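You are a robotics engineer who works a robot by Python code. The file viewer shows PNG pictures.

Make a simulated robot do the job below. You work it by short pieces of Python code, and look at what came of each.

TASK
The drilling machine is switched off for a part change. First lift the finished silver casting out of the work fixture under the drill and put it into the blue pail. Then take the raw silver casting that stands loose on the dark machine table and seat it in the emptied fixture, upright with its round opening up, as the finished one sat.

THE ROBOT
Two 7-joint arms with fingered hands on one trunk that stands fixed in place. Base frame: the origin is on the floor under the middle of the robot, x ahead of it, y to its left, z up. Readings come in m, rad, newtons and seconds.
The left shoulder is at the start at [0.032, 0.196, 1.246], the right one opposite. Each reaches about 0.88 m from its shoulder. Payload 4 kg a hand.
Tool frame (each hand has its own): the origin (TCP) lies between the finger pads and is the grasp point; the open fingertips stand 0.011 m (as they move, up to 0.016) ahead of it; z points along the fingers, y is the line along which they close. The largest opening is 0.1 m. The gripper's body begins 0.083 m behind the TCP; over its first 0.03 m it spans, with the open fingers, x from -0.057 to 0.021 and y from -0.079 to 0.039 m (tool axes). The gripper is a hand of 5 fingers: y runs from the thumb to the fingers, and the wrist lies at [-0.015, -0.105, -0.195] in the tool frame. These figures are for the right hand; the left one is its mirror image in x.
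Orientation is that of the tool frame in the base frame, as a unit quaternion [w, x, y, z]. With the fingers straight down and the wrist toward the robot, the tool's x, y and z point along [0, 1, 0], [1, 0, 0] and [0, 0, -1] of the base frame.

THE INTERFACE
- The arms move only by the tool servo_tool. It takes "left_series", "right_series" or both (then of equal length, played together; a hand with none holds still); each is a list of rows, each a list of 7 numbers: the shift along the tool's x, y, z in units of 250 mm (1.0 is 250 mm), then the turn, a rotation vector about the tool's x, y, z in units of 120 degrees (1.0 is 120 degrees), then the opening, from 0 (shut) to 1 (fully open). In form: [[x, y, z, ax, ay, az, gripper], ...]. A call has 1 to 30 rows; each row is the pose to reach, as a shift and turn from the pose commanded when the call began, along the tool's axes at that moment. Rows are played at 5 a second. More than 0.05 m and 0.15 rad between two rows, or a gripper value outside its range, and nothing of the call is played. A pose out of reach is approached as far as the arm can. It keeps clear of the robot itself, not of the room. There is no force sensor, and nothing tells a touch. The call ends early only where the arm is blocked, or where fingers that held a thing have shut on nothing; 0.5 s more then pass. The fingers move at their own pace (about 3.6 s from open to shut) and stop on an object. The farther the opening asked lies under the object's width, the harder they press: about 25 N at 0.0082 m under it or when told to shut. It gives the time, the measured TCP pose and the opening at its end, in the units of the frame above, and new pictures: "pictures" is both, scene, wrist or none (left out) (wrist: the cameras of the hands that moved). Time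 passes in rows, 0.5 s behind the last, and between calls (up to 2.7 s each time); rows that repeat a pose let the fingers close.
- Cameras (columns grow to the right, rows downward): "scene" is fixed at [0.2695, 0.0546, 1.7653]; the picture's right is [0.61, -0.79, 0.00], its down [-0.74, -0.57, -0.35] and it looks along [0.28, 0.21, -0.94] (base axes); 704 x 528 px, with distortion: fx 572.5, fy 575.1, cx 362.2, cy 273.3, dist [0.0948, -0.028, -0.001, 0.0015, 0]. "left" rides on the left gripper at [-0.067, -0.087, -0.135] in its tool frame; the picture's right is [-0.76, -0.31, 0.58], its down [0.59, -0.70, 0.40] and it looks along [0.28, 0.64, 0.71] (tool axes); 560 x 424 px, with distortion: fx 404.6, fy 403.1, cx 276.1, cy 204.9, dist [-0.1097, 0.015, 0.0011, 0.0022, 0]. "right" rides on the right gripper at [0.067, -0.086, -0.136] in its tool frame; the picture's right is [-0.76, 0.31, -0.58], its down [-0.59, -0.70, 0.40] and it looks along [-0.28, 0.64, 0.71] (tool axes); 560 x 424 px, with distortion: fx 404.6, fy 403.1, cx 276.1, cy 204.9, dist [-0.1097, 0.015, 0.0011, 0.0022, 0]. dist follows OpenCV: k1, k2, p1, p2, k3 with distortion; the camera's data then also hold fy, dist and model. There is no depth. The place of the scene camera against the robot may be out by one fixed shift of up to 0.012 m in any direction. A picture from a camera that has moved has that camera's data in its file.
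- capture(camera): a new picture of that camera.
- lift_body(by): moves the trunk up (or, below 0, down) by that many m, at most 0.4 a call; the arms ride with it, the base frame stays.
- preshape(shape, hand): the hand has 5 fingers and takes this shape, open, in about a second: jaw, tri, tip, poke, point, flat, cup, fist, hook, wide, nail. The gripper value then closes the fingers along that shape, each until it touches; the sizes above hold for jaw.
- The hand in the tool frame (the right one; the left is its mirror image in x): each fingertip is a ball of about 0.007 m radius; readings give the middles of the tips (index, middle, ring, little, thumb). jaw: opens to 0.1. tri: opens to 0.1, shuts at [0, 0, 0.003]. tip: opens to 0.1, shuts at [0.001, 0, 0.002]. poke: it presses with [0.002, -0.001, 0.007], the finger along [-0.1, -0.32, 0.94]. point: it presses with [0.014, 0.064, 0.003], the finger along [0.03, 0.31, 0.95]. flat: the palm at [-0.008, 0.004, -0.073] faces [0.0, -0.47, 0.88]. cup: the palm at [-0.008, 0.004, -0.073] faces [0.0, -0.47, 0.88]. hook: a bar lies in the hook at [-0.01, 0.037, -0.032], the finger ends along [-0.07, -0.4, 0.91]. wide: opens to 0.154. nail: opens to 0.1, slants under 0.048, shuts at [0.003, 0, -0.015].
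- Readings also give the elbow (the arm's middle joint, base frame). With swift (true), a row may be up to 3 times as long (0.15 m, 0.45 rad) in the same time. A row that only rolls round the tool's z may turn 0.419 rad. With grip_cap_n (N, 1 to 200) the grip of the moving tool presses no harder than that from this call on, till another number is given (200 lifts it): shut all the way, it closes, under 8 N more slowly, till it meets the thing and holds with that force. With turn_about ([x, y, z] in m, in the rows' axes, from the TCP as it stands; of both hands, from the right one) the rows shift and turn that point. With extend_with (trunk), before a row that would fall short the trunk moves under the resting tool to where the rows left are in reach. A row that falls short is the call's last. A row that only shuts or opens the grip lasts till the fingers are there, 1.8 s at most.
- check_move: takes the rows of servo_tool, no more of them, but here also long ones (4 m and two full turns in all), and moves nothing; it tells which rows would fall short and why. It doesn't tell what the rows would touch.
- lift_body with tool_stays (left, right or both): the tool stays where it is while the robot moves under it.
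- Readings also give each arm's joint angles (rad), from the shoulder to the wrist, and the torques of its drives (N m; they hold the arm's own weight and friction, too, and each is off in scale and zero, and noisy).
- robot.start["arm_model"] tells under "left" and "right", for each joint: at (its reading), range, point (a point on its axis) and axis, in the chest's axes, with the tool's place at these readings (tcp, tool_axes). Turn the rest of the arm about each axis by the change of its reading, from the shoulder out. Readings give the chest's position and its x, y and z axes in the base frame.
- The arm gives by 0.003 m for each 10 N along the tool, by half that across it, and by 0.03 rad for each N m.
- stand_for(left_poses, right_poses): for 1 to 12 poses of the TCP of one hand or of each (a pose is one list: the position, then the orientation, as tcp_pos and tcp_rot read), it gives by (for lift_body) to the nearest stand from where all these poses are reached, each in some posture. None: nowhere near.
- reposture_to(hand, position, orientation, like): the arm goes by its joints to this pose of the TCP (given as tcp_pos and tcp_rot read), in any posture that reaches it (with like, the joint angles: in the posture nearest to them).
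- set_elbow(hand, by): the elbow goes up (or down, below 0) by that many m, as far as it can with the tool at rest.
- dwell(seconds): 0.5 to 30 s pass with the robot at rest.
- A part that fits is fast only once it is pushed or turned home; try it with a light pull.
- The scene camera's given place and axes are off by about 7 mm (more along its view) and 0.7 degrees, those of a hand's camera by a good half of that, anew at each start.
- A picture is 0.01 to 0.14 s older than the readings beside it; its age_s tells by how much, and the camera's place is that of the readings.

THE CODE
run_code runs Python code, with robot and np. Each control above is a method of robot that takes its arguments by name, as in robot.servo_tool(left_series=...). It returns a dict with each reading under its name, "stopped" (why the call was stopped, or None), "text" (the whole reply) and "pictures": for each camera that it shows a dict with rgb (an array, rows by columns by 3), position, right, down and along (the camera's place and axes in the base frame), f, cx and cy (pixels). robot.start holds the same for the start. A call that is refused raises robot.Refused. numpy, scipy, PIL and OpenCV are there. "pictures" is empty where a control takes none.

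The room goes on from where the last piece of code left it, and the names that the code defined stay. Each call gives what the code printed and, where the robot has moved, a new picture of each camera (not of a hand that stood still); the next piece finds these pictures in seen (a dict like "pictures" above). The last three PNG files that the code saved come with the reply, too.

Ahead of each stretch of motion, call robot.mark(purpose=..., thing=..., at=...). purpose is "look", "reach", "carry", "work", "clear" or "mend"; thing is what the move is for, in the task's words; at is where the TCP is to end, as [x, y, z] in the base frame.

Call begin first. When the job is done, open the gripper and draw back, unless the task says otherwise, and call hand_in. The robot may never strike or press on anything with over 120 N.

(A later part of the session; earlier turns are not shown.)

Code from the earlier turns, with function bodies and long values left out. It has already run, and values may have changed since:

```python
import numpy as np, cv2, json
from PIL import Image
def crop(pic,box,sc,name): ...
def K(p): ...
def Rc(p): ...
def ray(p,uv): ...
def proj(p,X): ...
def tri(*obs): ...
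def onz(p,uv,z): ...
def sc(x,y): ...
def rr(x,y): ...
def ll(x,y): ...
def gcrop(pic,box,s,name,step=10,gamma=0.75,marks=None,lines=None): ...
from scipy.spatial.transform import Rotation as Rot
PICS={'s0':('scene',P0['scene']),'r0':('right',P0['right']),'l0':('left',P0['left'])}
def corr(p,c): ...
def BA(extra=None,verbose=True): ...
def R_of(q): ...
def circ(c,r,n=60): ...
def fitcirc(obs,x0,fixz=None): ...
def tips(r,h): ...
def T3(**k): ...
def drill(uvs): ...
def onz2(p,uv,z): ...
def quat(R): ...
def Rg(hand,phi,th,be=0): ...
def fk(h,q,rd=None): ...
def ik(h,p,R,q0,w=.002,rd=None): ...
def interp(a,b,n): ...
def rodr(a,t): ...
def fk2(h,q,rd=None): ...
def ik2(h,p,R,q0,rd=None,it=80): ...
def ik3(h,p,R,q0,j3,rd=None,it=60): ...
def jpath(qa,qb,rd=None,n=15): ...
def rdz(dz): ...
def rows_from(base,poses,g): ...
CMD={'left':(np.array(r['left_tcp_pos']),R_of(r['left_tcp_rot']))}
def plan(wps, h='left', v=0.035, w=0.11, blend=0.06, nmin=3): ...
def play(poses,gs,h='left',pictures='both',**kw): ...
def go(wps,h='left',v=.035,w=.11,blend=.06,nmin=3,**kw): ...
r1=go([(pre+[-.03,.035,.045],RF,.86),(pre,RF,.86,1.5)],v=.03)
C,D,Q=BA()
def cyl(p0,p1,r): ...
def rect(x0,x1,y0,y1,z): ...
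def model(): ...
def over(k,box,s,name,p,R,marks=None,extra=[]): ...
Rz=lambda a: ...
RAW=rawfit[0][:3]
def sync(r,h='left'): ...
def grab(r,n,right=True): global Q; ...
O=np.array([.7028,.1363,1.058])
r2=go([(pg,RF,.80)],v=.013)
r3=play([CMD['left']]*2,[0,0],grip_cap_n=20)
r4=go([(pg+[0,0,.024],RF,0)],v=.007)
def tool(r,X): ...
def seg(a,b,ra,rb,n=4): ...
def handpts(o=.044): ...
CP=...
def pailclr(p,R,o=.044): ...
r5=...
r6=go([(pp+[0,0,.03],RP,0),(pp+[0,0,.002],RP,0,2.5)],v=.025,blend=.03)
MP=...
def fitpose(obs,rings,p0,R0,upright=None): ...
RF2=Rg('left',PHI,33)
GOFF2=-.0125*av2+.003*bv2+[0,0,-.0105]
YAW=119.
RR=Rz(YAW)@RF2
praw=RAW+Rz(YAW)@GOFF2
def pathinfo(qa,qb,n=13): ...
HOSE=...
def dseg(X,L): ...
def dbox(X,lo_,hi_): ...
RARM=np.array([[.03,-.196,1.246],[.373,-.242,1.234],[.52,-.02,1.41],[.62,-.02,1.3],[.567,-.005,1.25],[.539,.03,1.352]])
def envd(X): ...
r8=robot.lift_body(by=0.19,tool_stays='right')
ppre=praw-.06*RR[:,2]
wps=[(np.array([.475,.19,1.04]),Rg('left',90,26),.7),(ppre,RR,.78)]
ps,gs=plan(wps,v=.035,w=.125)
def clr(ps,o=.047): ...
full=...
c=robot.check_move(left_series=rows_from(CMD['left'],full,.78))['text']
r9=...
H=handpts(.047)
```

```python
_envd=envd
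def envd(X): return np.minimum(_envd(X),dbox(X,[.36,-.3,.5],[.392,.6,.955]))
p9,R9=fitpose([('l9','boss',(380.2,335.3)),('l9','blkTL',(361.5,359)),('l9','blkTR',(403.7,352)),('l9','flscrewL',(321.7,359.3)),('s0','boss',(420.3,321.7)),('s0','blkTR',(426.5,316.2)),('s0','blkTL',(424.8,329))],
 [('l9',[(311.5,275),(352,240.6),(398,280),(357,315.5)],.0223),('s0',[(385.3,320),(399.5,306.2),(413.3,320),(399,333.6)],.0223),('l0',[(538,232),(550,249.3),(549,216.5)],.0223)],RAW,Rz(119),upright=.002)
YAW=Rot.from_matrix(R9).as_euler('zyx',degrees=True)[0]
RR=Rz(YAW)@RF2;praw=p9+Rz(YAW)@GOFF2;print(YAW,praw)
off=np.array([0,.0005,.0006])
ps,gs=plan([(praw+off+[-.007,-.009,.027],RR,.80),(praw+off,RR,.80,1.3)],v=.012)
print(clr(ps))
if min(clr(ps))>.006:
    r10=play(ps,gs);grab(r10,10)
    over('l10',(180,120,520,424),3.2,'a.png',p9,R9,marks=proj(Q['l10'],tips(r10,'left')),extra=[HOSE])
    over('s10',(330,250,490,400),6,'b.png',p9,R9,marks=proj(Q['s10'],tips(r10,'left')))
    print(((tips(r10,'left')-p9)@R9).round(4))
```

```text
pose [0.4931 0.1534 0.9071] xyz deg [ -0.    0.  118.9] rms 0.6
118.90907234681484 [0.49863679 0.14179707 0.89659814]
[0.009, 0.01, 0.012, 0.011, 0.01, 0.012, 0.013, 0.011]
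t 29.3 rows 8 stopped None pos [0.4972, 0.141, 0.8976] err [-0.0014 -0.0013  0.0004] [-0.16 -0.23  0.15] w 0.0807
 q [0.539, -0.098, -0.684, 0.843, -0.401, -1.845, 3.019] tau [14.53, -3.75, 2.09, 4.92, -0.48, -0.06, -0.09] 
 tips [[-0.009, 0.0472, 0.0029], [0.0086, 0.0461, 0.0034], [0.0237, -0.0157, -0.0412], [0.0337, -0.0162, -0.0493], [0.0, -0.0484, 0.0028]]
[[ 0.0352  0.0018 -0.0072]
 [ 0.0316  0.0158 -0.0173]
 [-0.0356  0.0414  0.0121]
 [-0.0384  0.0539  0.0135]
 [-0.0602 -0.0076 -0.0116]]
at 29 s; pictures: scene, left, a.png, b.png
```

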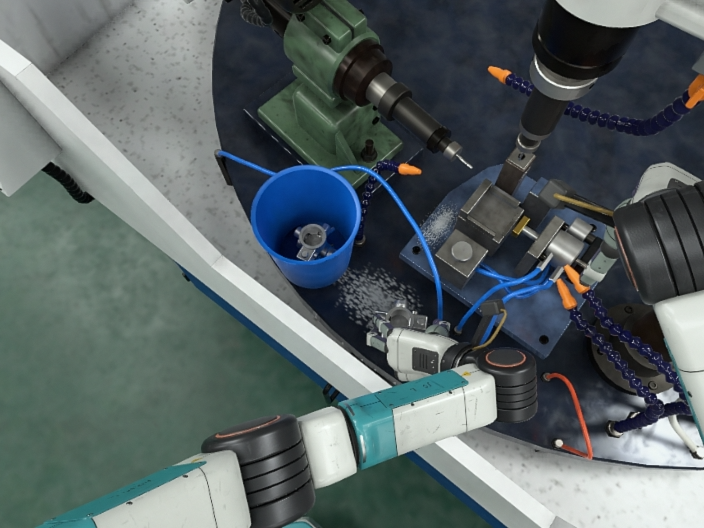

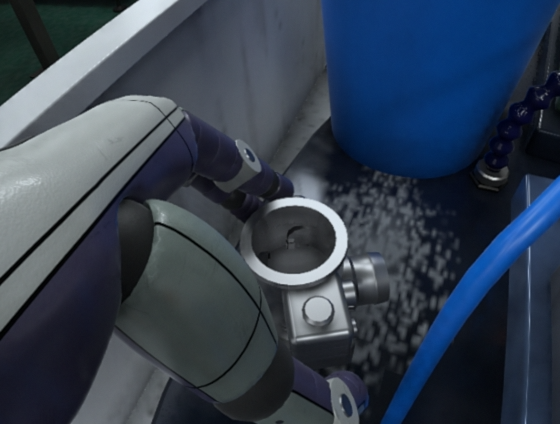

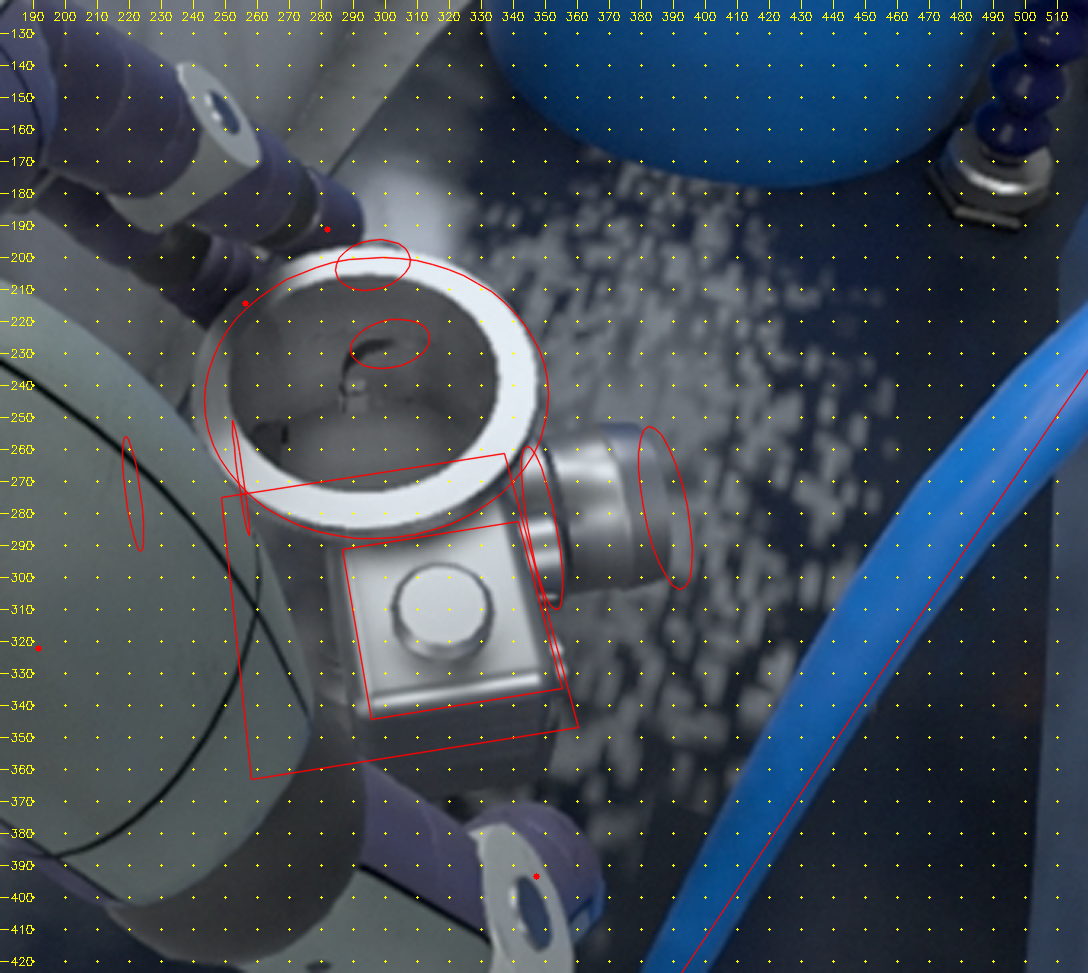

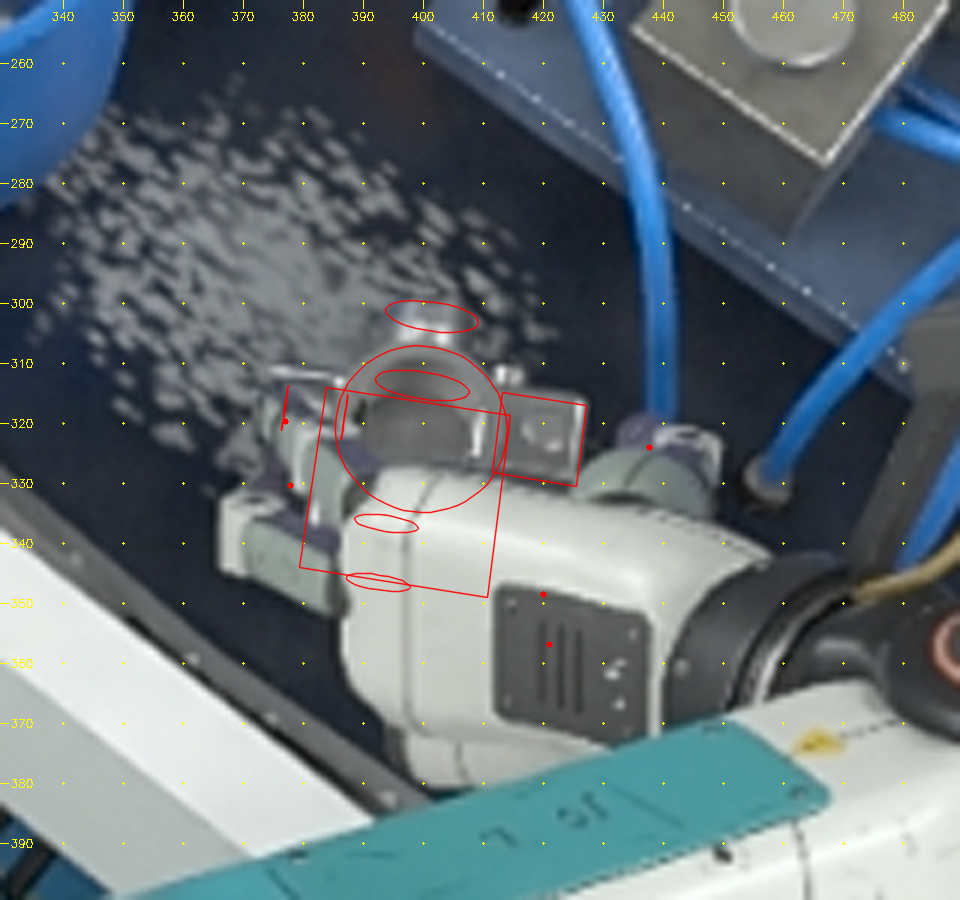

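```python
r11=play([CMD['left']]*2,[0,0],grip_cap_n=20);grab(r11,11)
over('l11',(180,120,460,424),3.6,'a.png',p9,R9,marks=proj(Q['l11'],tips(r11,'left')))
over('s11',(350,280,460,380),8,'b.png',p9,R9,marks=proj(Q['s11'],tips(r11,'left')))
print(((tips(r11,'left')-p9)@R9).round(4))
```

```text
t 32.2 rows 2 stopped None pos [0.4977, 0.1413, 0.8976] err [-0.0009 -0.001   0.0004] [ 0.09  0.01 -0.13] w 0.0607
 q [0.543, -0.099, -0.684, 0.834, -0.403, -1.843, 3.016] tau [13.6, -3.69, 2.21, 4.48, -0.05, -0.04, -0.14] 
 tips [[-0.0105, 0.0423, 0.0049], [0.0094, 0.0336, 0.004], [0.023, -0.0177, -0.0495], [0.031, -0.0183, -0.0595], [-0.0003, -0.0352, 0.0026]]
[[ 0.0308 -0.0022 -0.0078]
 [ 0.0193  0.0132 -0.0179]
 [-0.0382  0.0444  0.0194]
 [-0.0409  0.0563  0.0234]
 [-0.0472 -0.0058 -0.0115]]
at 32 s; pictures: scene, left, a.png, b.png
```

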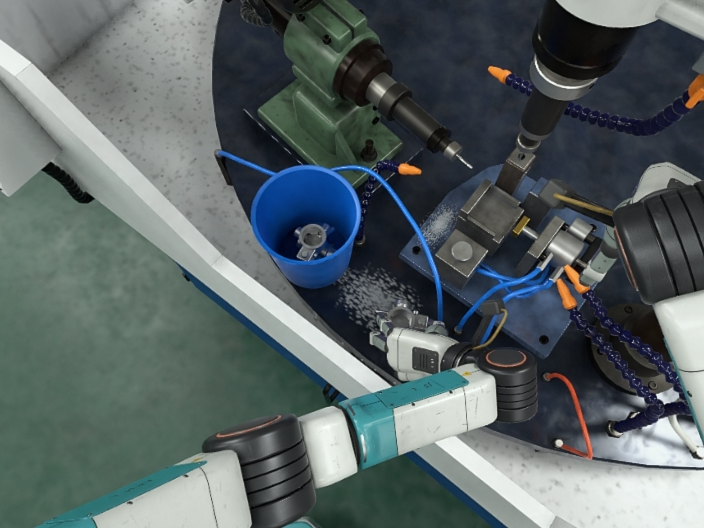

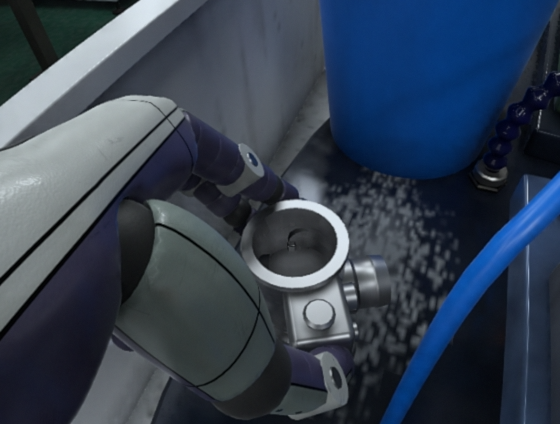

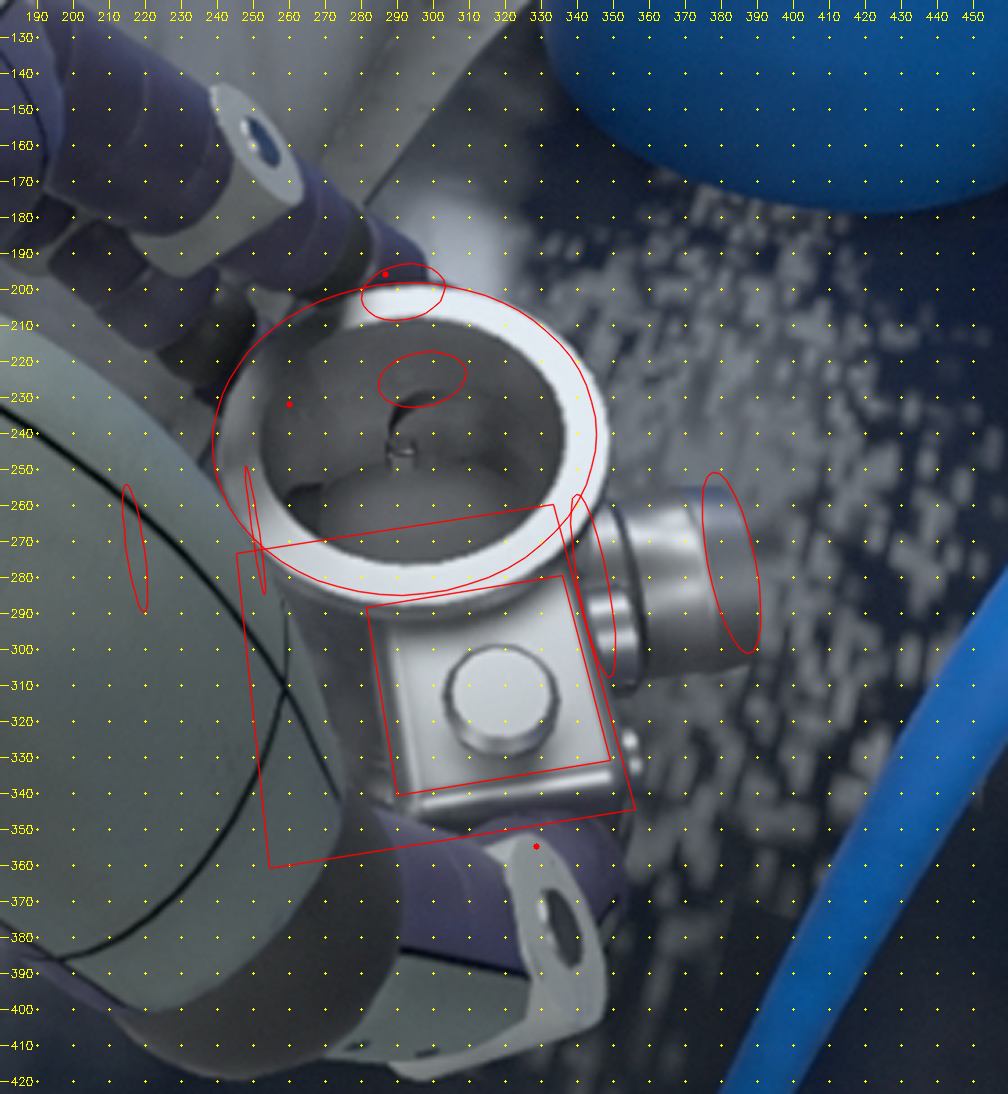

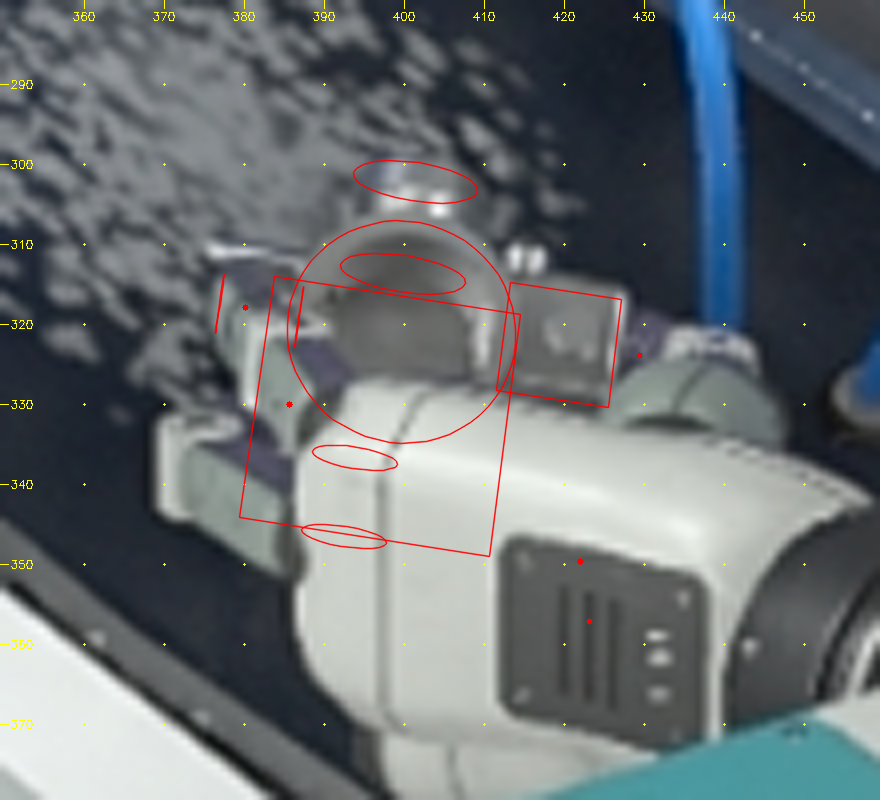

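```python
robot.mark(purpose="carry",thing="raw silver casting",at=(O+GOFF2).round(3).tolist())
Cin2=-GOFF2@RF2;CT2=CP@RF2+Cin2
def at(c,yaw): return c+Rz(yaw)@GOFF2,Rz(yaw)@RF2
def clrc(ps): return [round(float(min((dseg(CT2@R.T+p,HOSE)-.004).min(),dbox(CT2@R.T+p,[.585,-.06,.8],[.65,.22,.982]).min())),3) for p,R in ps]
c0=CMD['left'][0]-Rz(YAW)@GOFF2
ps,gs=plan([(*at(c0+[-.004,0,.04],YAW-5),0)],v=.01);print(clr(ps,.036),clrc(ps))
if min(clr(ps,.036))>.006:
    r12=play(ps,gs);grab(r12,12)
    def strip(ks,name='b.png'):
        im=np.concatenate([PICS[k][1]['rgb'][170:410,220:410] for k in ks],1);im=(255*(im/255.)**.7).astype(np.uint8);Image.fromarray(cv2.resize(im,None,fx=3,fy=3,interpolation=cv2.INTER_CUBIC)).save(name)
    strip(('l11','l12'))
```

```text
[0.013, 0.012, 0.011, 0.013, 0.015, 0.018, 0.019] [0.022, 0.023, 0.024, 0.025, 0.026, 0.027, 0.027]
t 33.9 rows 7 stopped None pos [0.4916, 0.1422, 0.9373] err [-0.002   0.0003  0.0001] [-0.19 -0.1  -0.01] w 0.0566
 q [0.478, -0.002, -0.742, 1.141, -0.396, -1.972, 2.896] tau [15.55, -3.09, 2.38, 6.0, -1.25, -0.45, 0.08] 
 tips [[-0.0089, 0.0377, 0.0046], [0.0094, 0.0336, 0.004], [0.0235, -0.0191, -0.0551], [0.0322, -0.0171, -0.063], [-0.0001, -0.035, 0.0031]]
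at 34 s; pictures: scene, left, b.png
```

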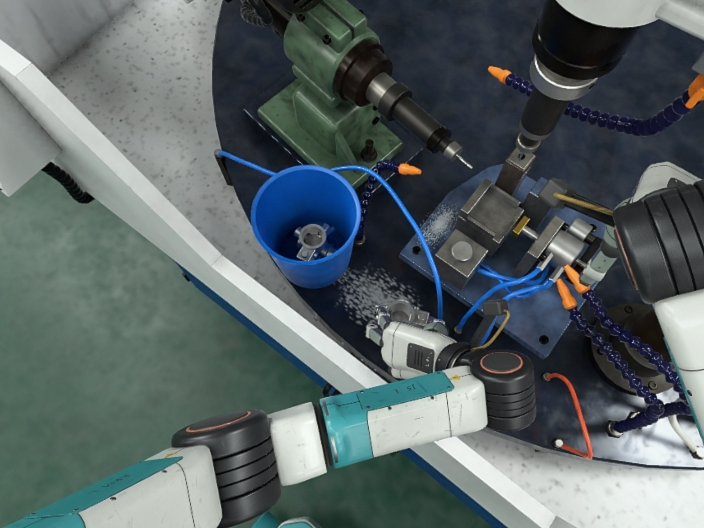

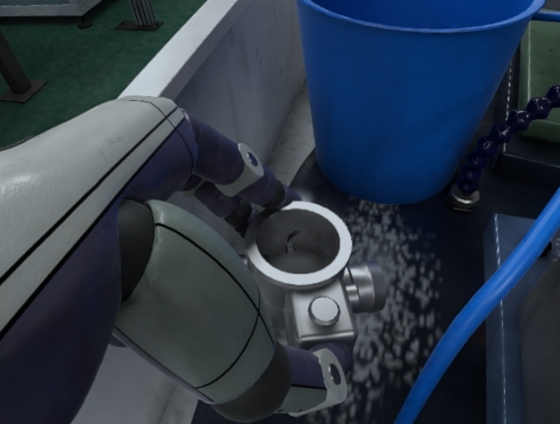

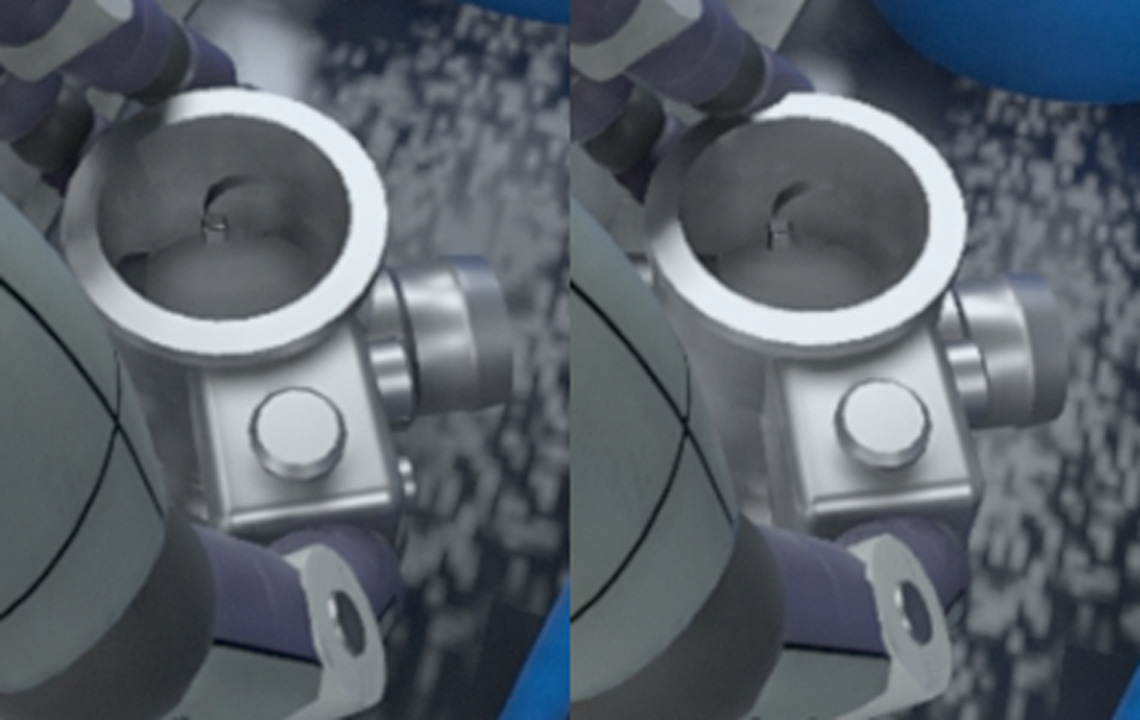

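```python
c_=robot.capture(camera='left');PICS['l12b']=('left',c_['pictures']['left']);Q={k:corr(p,C[c]) for k,(c,p) in PICS.items()}
print(np.abs(PICS['l12b'][1]['rgb'][190:350,240:390].astype(float)-PICS['l12'][1]['rgb'][190:350,240:390]).mean())
gcrop(Q['l12b'],(230,180,400,360),6,'a.png',step=10,gamma=.6)
gcrop(Q['l11'],(230,180,400,360),6,'b.png',step=10,gamma=.6)
gcrop(Q['s12'],(355,285,450,360),11,'c.png',step=10)
```

```text
2.1504861111111113
at 34 s; pictures: a.png, b.png, c.png
```

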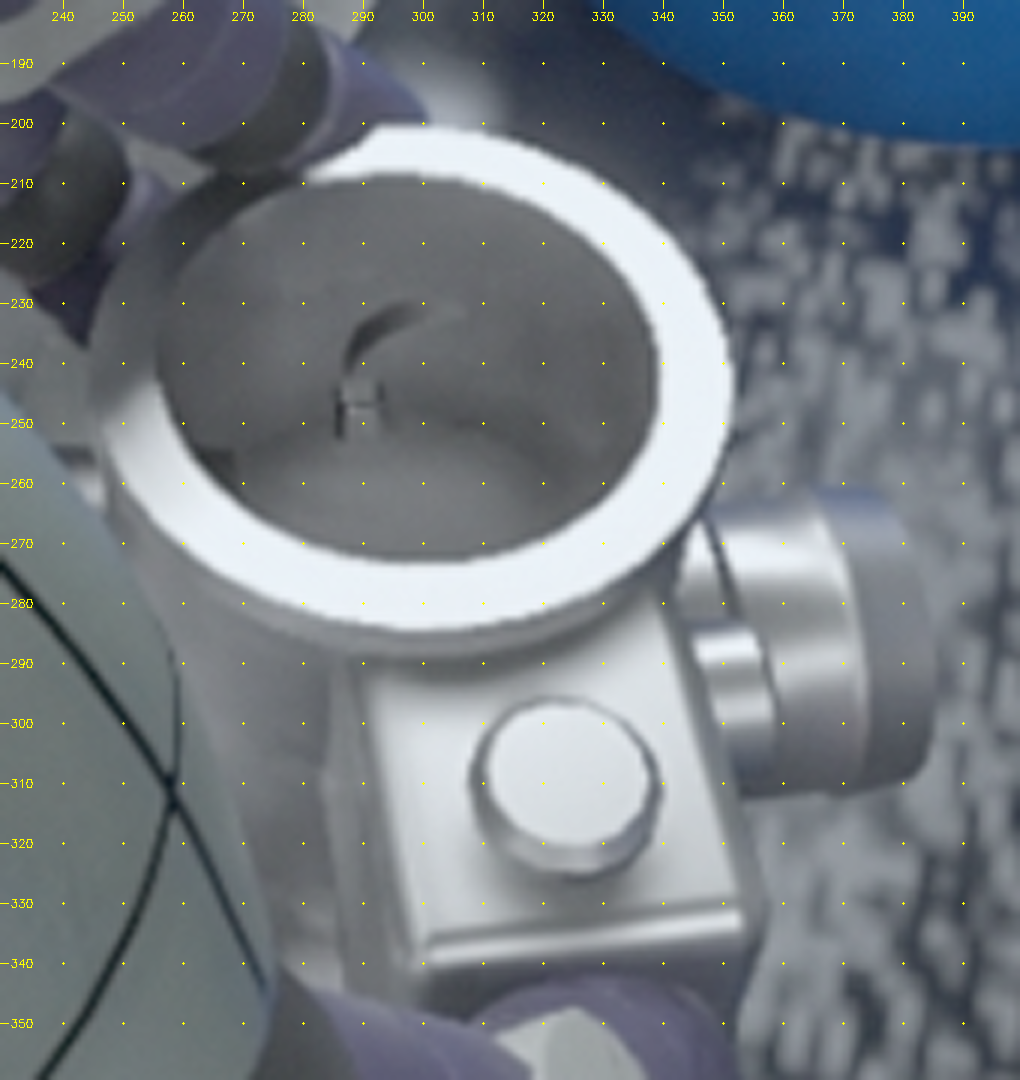

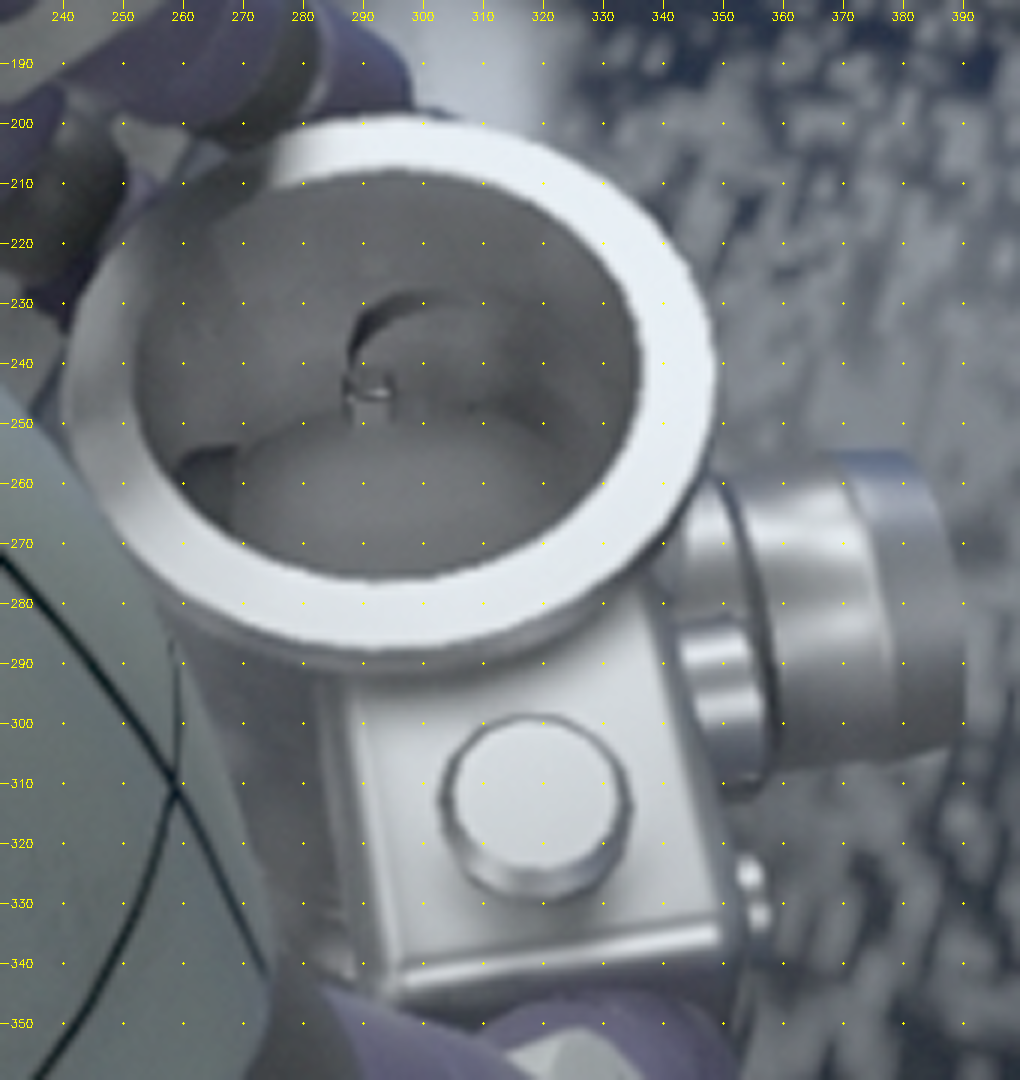

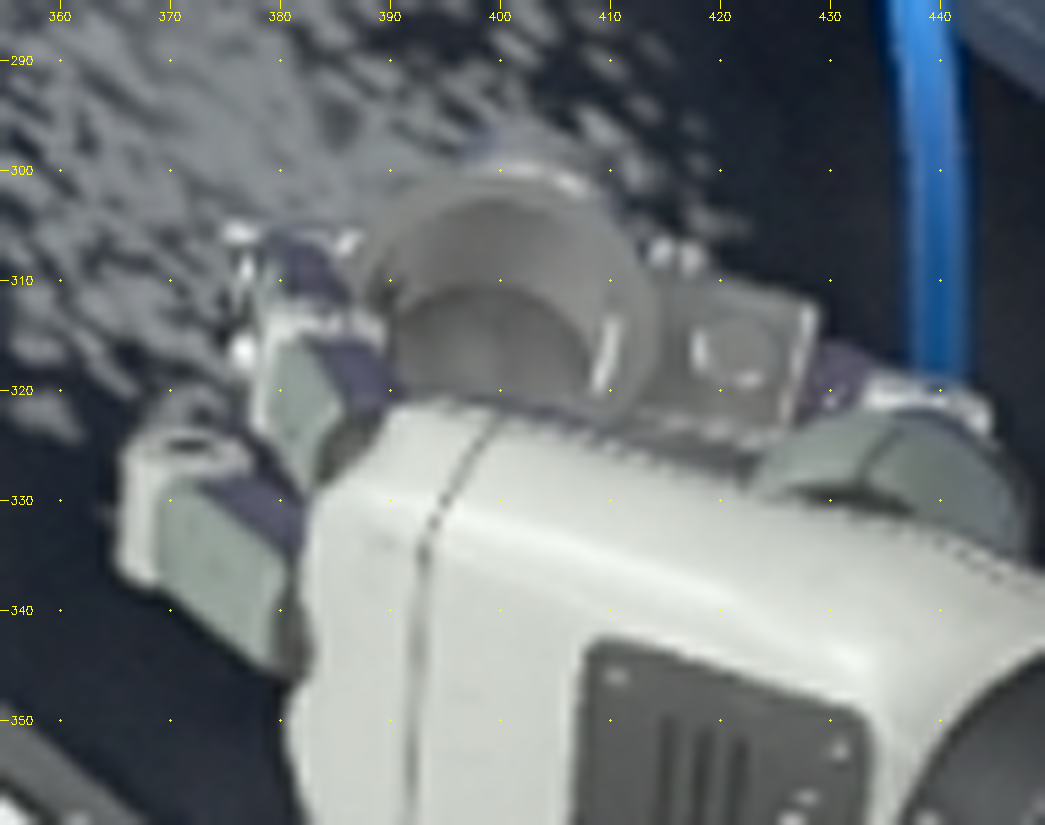

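```python
p11,R11=fitpose([('l11','boss',(318.8,311.7)),('l11','blkTL',(295,343)),('l11','blkTR',(350.5,334.7))],
 [('l11',[(240.7,245),(296,198.7),(348.6,241),(293,287.3),(330,210),(329,277),(255,273.5)],.0223),('l11',[(252,244),(296,207.5),(336.5,240),(293,276)],.0174)],p9,R9,upright=.004)
o,d=ray(Q['l11'],(291.3,245.3));o=(o-p11)@R11;d=d@R11
t=max(np.roots([d[:2]@d[:2],2*o[:2]@d[:2],o[:2]@o[:2]-.016**2]));MP['nub']=o+t*d;print(MP['nub'])
o,d=ray(Q['l11'],(384,280));o=(o-p11)@R11;d=d@R11;MP['big']=o+d*(-.0445-o[1])/d[1];print(MP['big'])
p12,R12=fitpose([('l12b','boss',(324,308.3)),('l12b','blkTL',(298.5,339.5)),('l12b','blkTR',(354,332)),('l12b','nub',(289.5,247)),('l12b','big',(378.7,285.7)),('s12','boss',(422,315.8)),('s12','blkTR',(428.5,312.3)),('s12','blkTL',(425.5,325))],
 [('l12b',[(244.5,241),(297,200.3),(351.7,244),(300,284.4),(333,211),(335,274),(260,271.5)],.0223),('l12b',[(255.5,240),(296,208.5),(339.5,242),(299,273)],.0174),('s12',[(400,300),(414.5,314)],.0223)],p9+[0,0,.04],Rz(114))
def inhand(r,p,R):
    Rm=R_of(r['left_tcp_rot']);return Rm.T@(p-r['left_tcp_pos']),Rm.T@R
def inhand_cam(k,p,R):
    Rk=Rc(Q[k]);return Rk@(p-Q[k]['position']),Rk@R
# mean camera-in-tool
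prs=[(r1,'l1'),(r2,'l2'),(r3,'l3'),(r4,'l4'),(r5,'l5'),(r6,'l6'),(r9,'l9'),(r10,'l10'),(r11,'l11'),(r12,'l12')]
ct=np.array([inhand(r_,Q[k]['position'],Rc(Q[k]).T)[0] for r_,k in prs]);print(ct.mean(0),ct.std(0))
for r_,p,R in ((r11,p11,R11),(r12,p12,R12)):
    a,b=inhand(r_,p,R);print('at fixture hand pose: ring-TCP',(RF2@a).round(4),'xyz',Rot.from_matrix(RF2@b).as_euler('zyx',degrees=True)[::-1].round(1),((tips(r_,'left')-p)@R)[[0,1,4]].round(4).tolist())
over('l12b',(230,180,410,370),5,'a.png',p12,R12);over('s12',(355,285,450,360),11,'c.png',p12,R12)
```

```text
pose [0.4952 0.1516 0.9089] xyz deg [  0.    0.  118.5] rms 0.63
[ 1.60000000e-02  1.26392695e-07 -2.67222028e-02]
[ 0.00060689 -0.0445     -0.04765217]
pose [0.4908 0.1553 0.9469] xyz deg [ -4.2   3.4 114.3] rms 0.53
[-0.06110734 -0.08224209 -0.13542636] [0.00066313 0.00115981 0.0007492 ]
at fixture hand pose: ring-TCP [ 0.0102 -0.0027  0.0113] xyz [ 0.1  0.1 -0.3] [[0.0334, -0.0011, -0.0097], [0.0218, 0.0142, -0.0198], [-0.0446, -0.0053, -0.0134]]
at fixture hand pose: ring-TCP [ 0.0123 -0.0046  0.0096] xyz [4.9 2.2 0.2] [[0.0269, 0.0005, -0.0077], [0.0206, 0.0144, -0.0186], [-0.0459, -0.0041, -0.0137]]
at 34 s; pictures: a.png, c.png
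```

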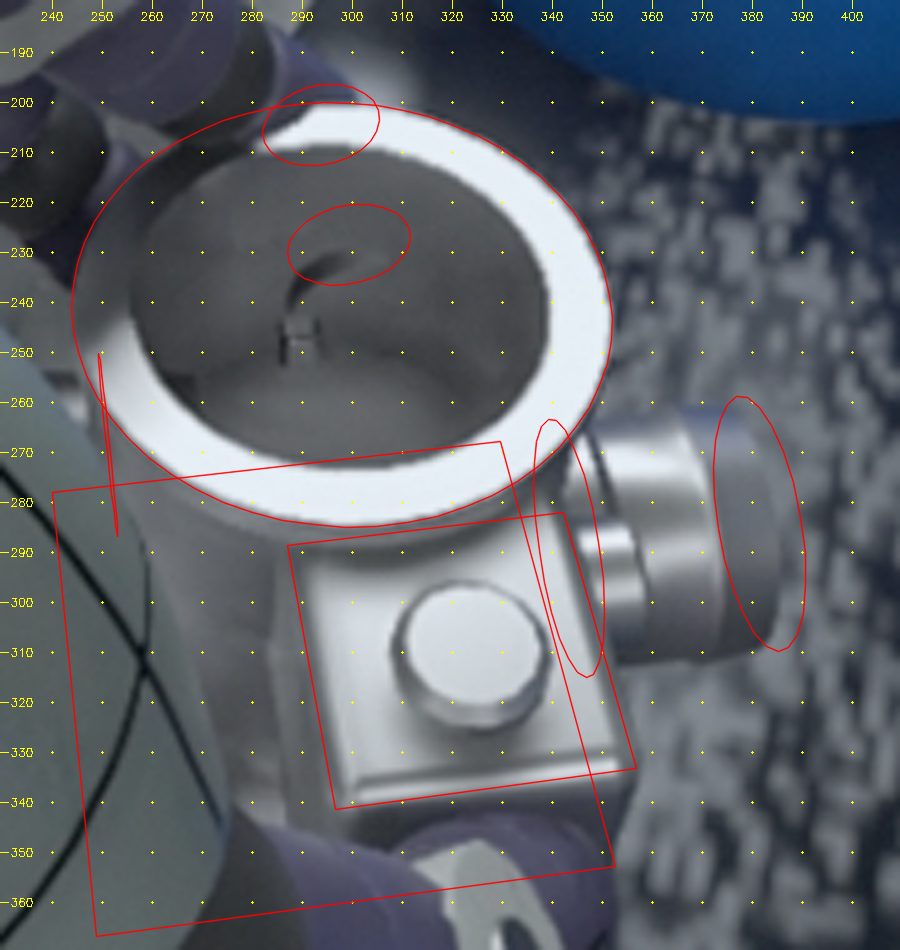

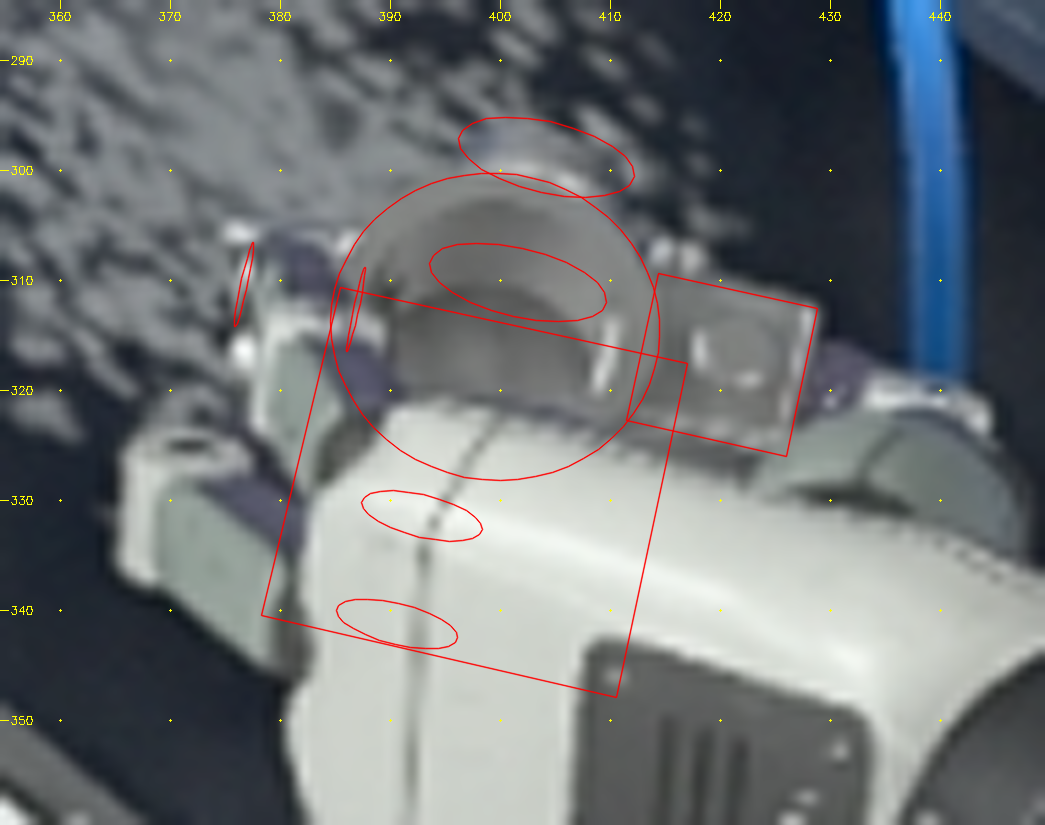

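```python
ih=inhand(r12,p12,R12)
def hold(c,yaw,ih_=None):
    a,b=ih_ or ih;R=Rz(yaw)@b.T;return np.array(c)-R@a,R
CT2=CP@ih[1].T+ih[0]
def fixclr(ps,o=.036):
    H=handpts(o);out=[]
    for p,R in ps:
        X=H[:,:3]@R.T+p;ax=lambda z0,z1:np.array([[*O[:2],z0],[*O[:2],z1]])
        d=np.min([dseg(X,ax(1.121,1.16))-.002,dseg(X,ax(1.16,1.2))-.014,dseg(X,ax(1.2,1.29))-.02,dseg(X,ax(1.29,1.6))-.045],axis=0)-H[:,3]
        e=np.min([dseg(X,np.array([[.712,.194,1.031],[.712,.23,1.031]]))-.002,dseg(X,np.array([[.712,.228,1.031],[.712,.26,1.031]]))-.013,dseg(X,np.array([[.712,.262,1.031],[.712,.4,1.031]]))-.022,dbox(X,[.748,.13,.9],[.78,.162,1.042])],axis=0)-H[:,3]
        out.append((round(float(d.min()),3),round(float(e.min()),3)))
    return out
wps=[(*hold([.488,.155,1.03],78),0),(*hold([.500,.150,1.108],42),0),(*hold([.60,.136,1.112],3),0),(*hold([.66,.134,1.094],0),0,1.1),(*hold(O+[0,-.002,.031],0),0,1.4)]
ps,gs=plan(wps,v=.02,w=.115,blend=.04)
print(len(ps),clr(ps[:20],.036),clrc(ps),fixclr(ps[-10:]),fixclr([hold(O,0)],.047),sep='\n')
if len(ps)<=30 and min(clr(ps[:20],.036))>.01 and min(clrc(ps))>.012 and np.min(fixclr(ps))>.006:
    r13=play(ps,gs);grab(r13,13)
    pe=CMD['left'][0]+CMD['left'][1]@ih[0]
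    over('r13',(0,80,130,260),6,'a.png',pe,np.eye(3));over('s13',(450,140,555,255),9,'c.png',pe,np.eye(3))
    strip(('l12b','l13'))
```

```text
26
[0.019, 0.022, 0.027, 0.033, 0.042, 0.053, 0.066, 0.073, 0.078, 0.082, 0.085, 0.087, 0.085, 0.079, 0.065, 0.049, 0.032, 0.019, 0.013, -0.005]
[0.027, 0.031, 0.027, 0.023, 0.023, 0.025, 0.028, 0.034, 0.04, 0.04, 0.044, 0.049, 0.049, 0.044, 0.039, 0.038, 0.039, 0.038, 0.036, 0.032, 0.027, 0.023, 0.02, 0.024, 0.03, 0.033]
[(0.088, 0.127), (0.07, 0.113), (0.053, 0.099), (0.04, 0.085), (0.026, 0.071), (0.014, 0.057), (0.009, 0.046), (0.012, 0.038), (0.017, 0.034), (0.021, 0.031)]
[(0.033, 0.005)]
at 34 s; pictures: none, as the robot has not moved
```

```python
wps=[(*hold([.488,.155,1.03],78),0),(*hold([.500,.150,1.108],42),0),(*hold([.595,.139,1.108],3),0),(*hold([.655,.138,1.091],0),0,1.1),(*hold(O+[0,-.0015,.031],0),0,1.4)]
ps,gs=plan(wps,v=.02,w=.115,blend=.04)
print(len(ps),min(clr(ps[:18],.036)),min(clrc(ps)),fixclr(ps[-8:]))
if len(ps)<=30 and min(clr(ps[:18],.036))>.01 and min(clrc(ps))>.012 and np.min(fixclr(ps))>.008:
    r13=play(ps,gs);grab(r13,13)
    pe=CMD['left'][0]+CMD['left'][1]@ih[0]
    over('r13',(0,80,130,260),6,'a.png',pe,np.eye(3));over('s13',(450,140,555,255),9,'c.png',pe,np.eye(3))
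    strip(('l12b','l13'))
```

```text
26 0.016 0.018 [(0.056, 0.095), (0.044, 0.081), (0.029, 0.067), (0.018, 0.054), (0.012, 0.044), (0.014, 0.037), (0.018, 0.034), (0.021, 0.031)]
t 39.6 rows 26 stopped None pos [0.6909, 0.1397, 1.0791] err [-0.0001  0.0011  0.0006] [0.13 0.1  0.02] w 0.0559
 q [0.887, 0.579, -0.969, 1.178, 1.075, -0.6, 0.789] tau [20.08, 4.14, 8.09, 5.1, -0.06, 1.37, 0.06] 
 tips [[-0.0089, 0.0377, 0.0046], [0.0094, 0.0336, 0.004], [0.0235, -0.0191, -0.0551], [0.0322, -0.0171, -0.063], [-0.0001, -0.035, 0.0031]]
at 40 s; pictures: scene, left, a.png, c.png, b.png
```

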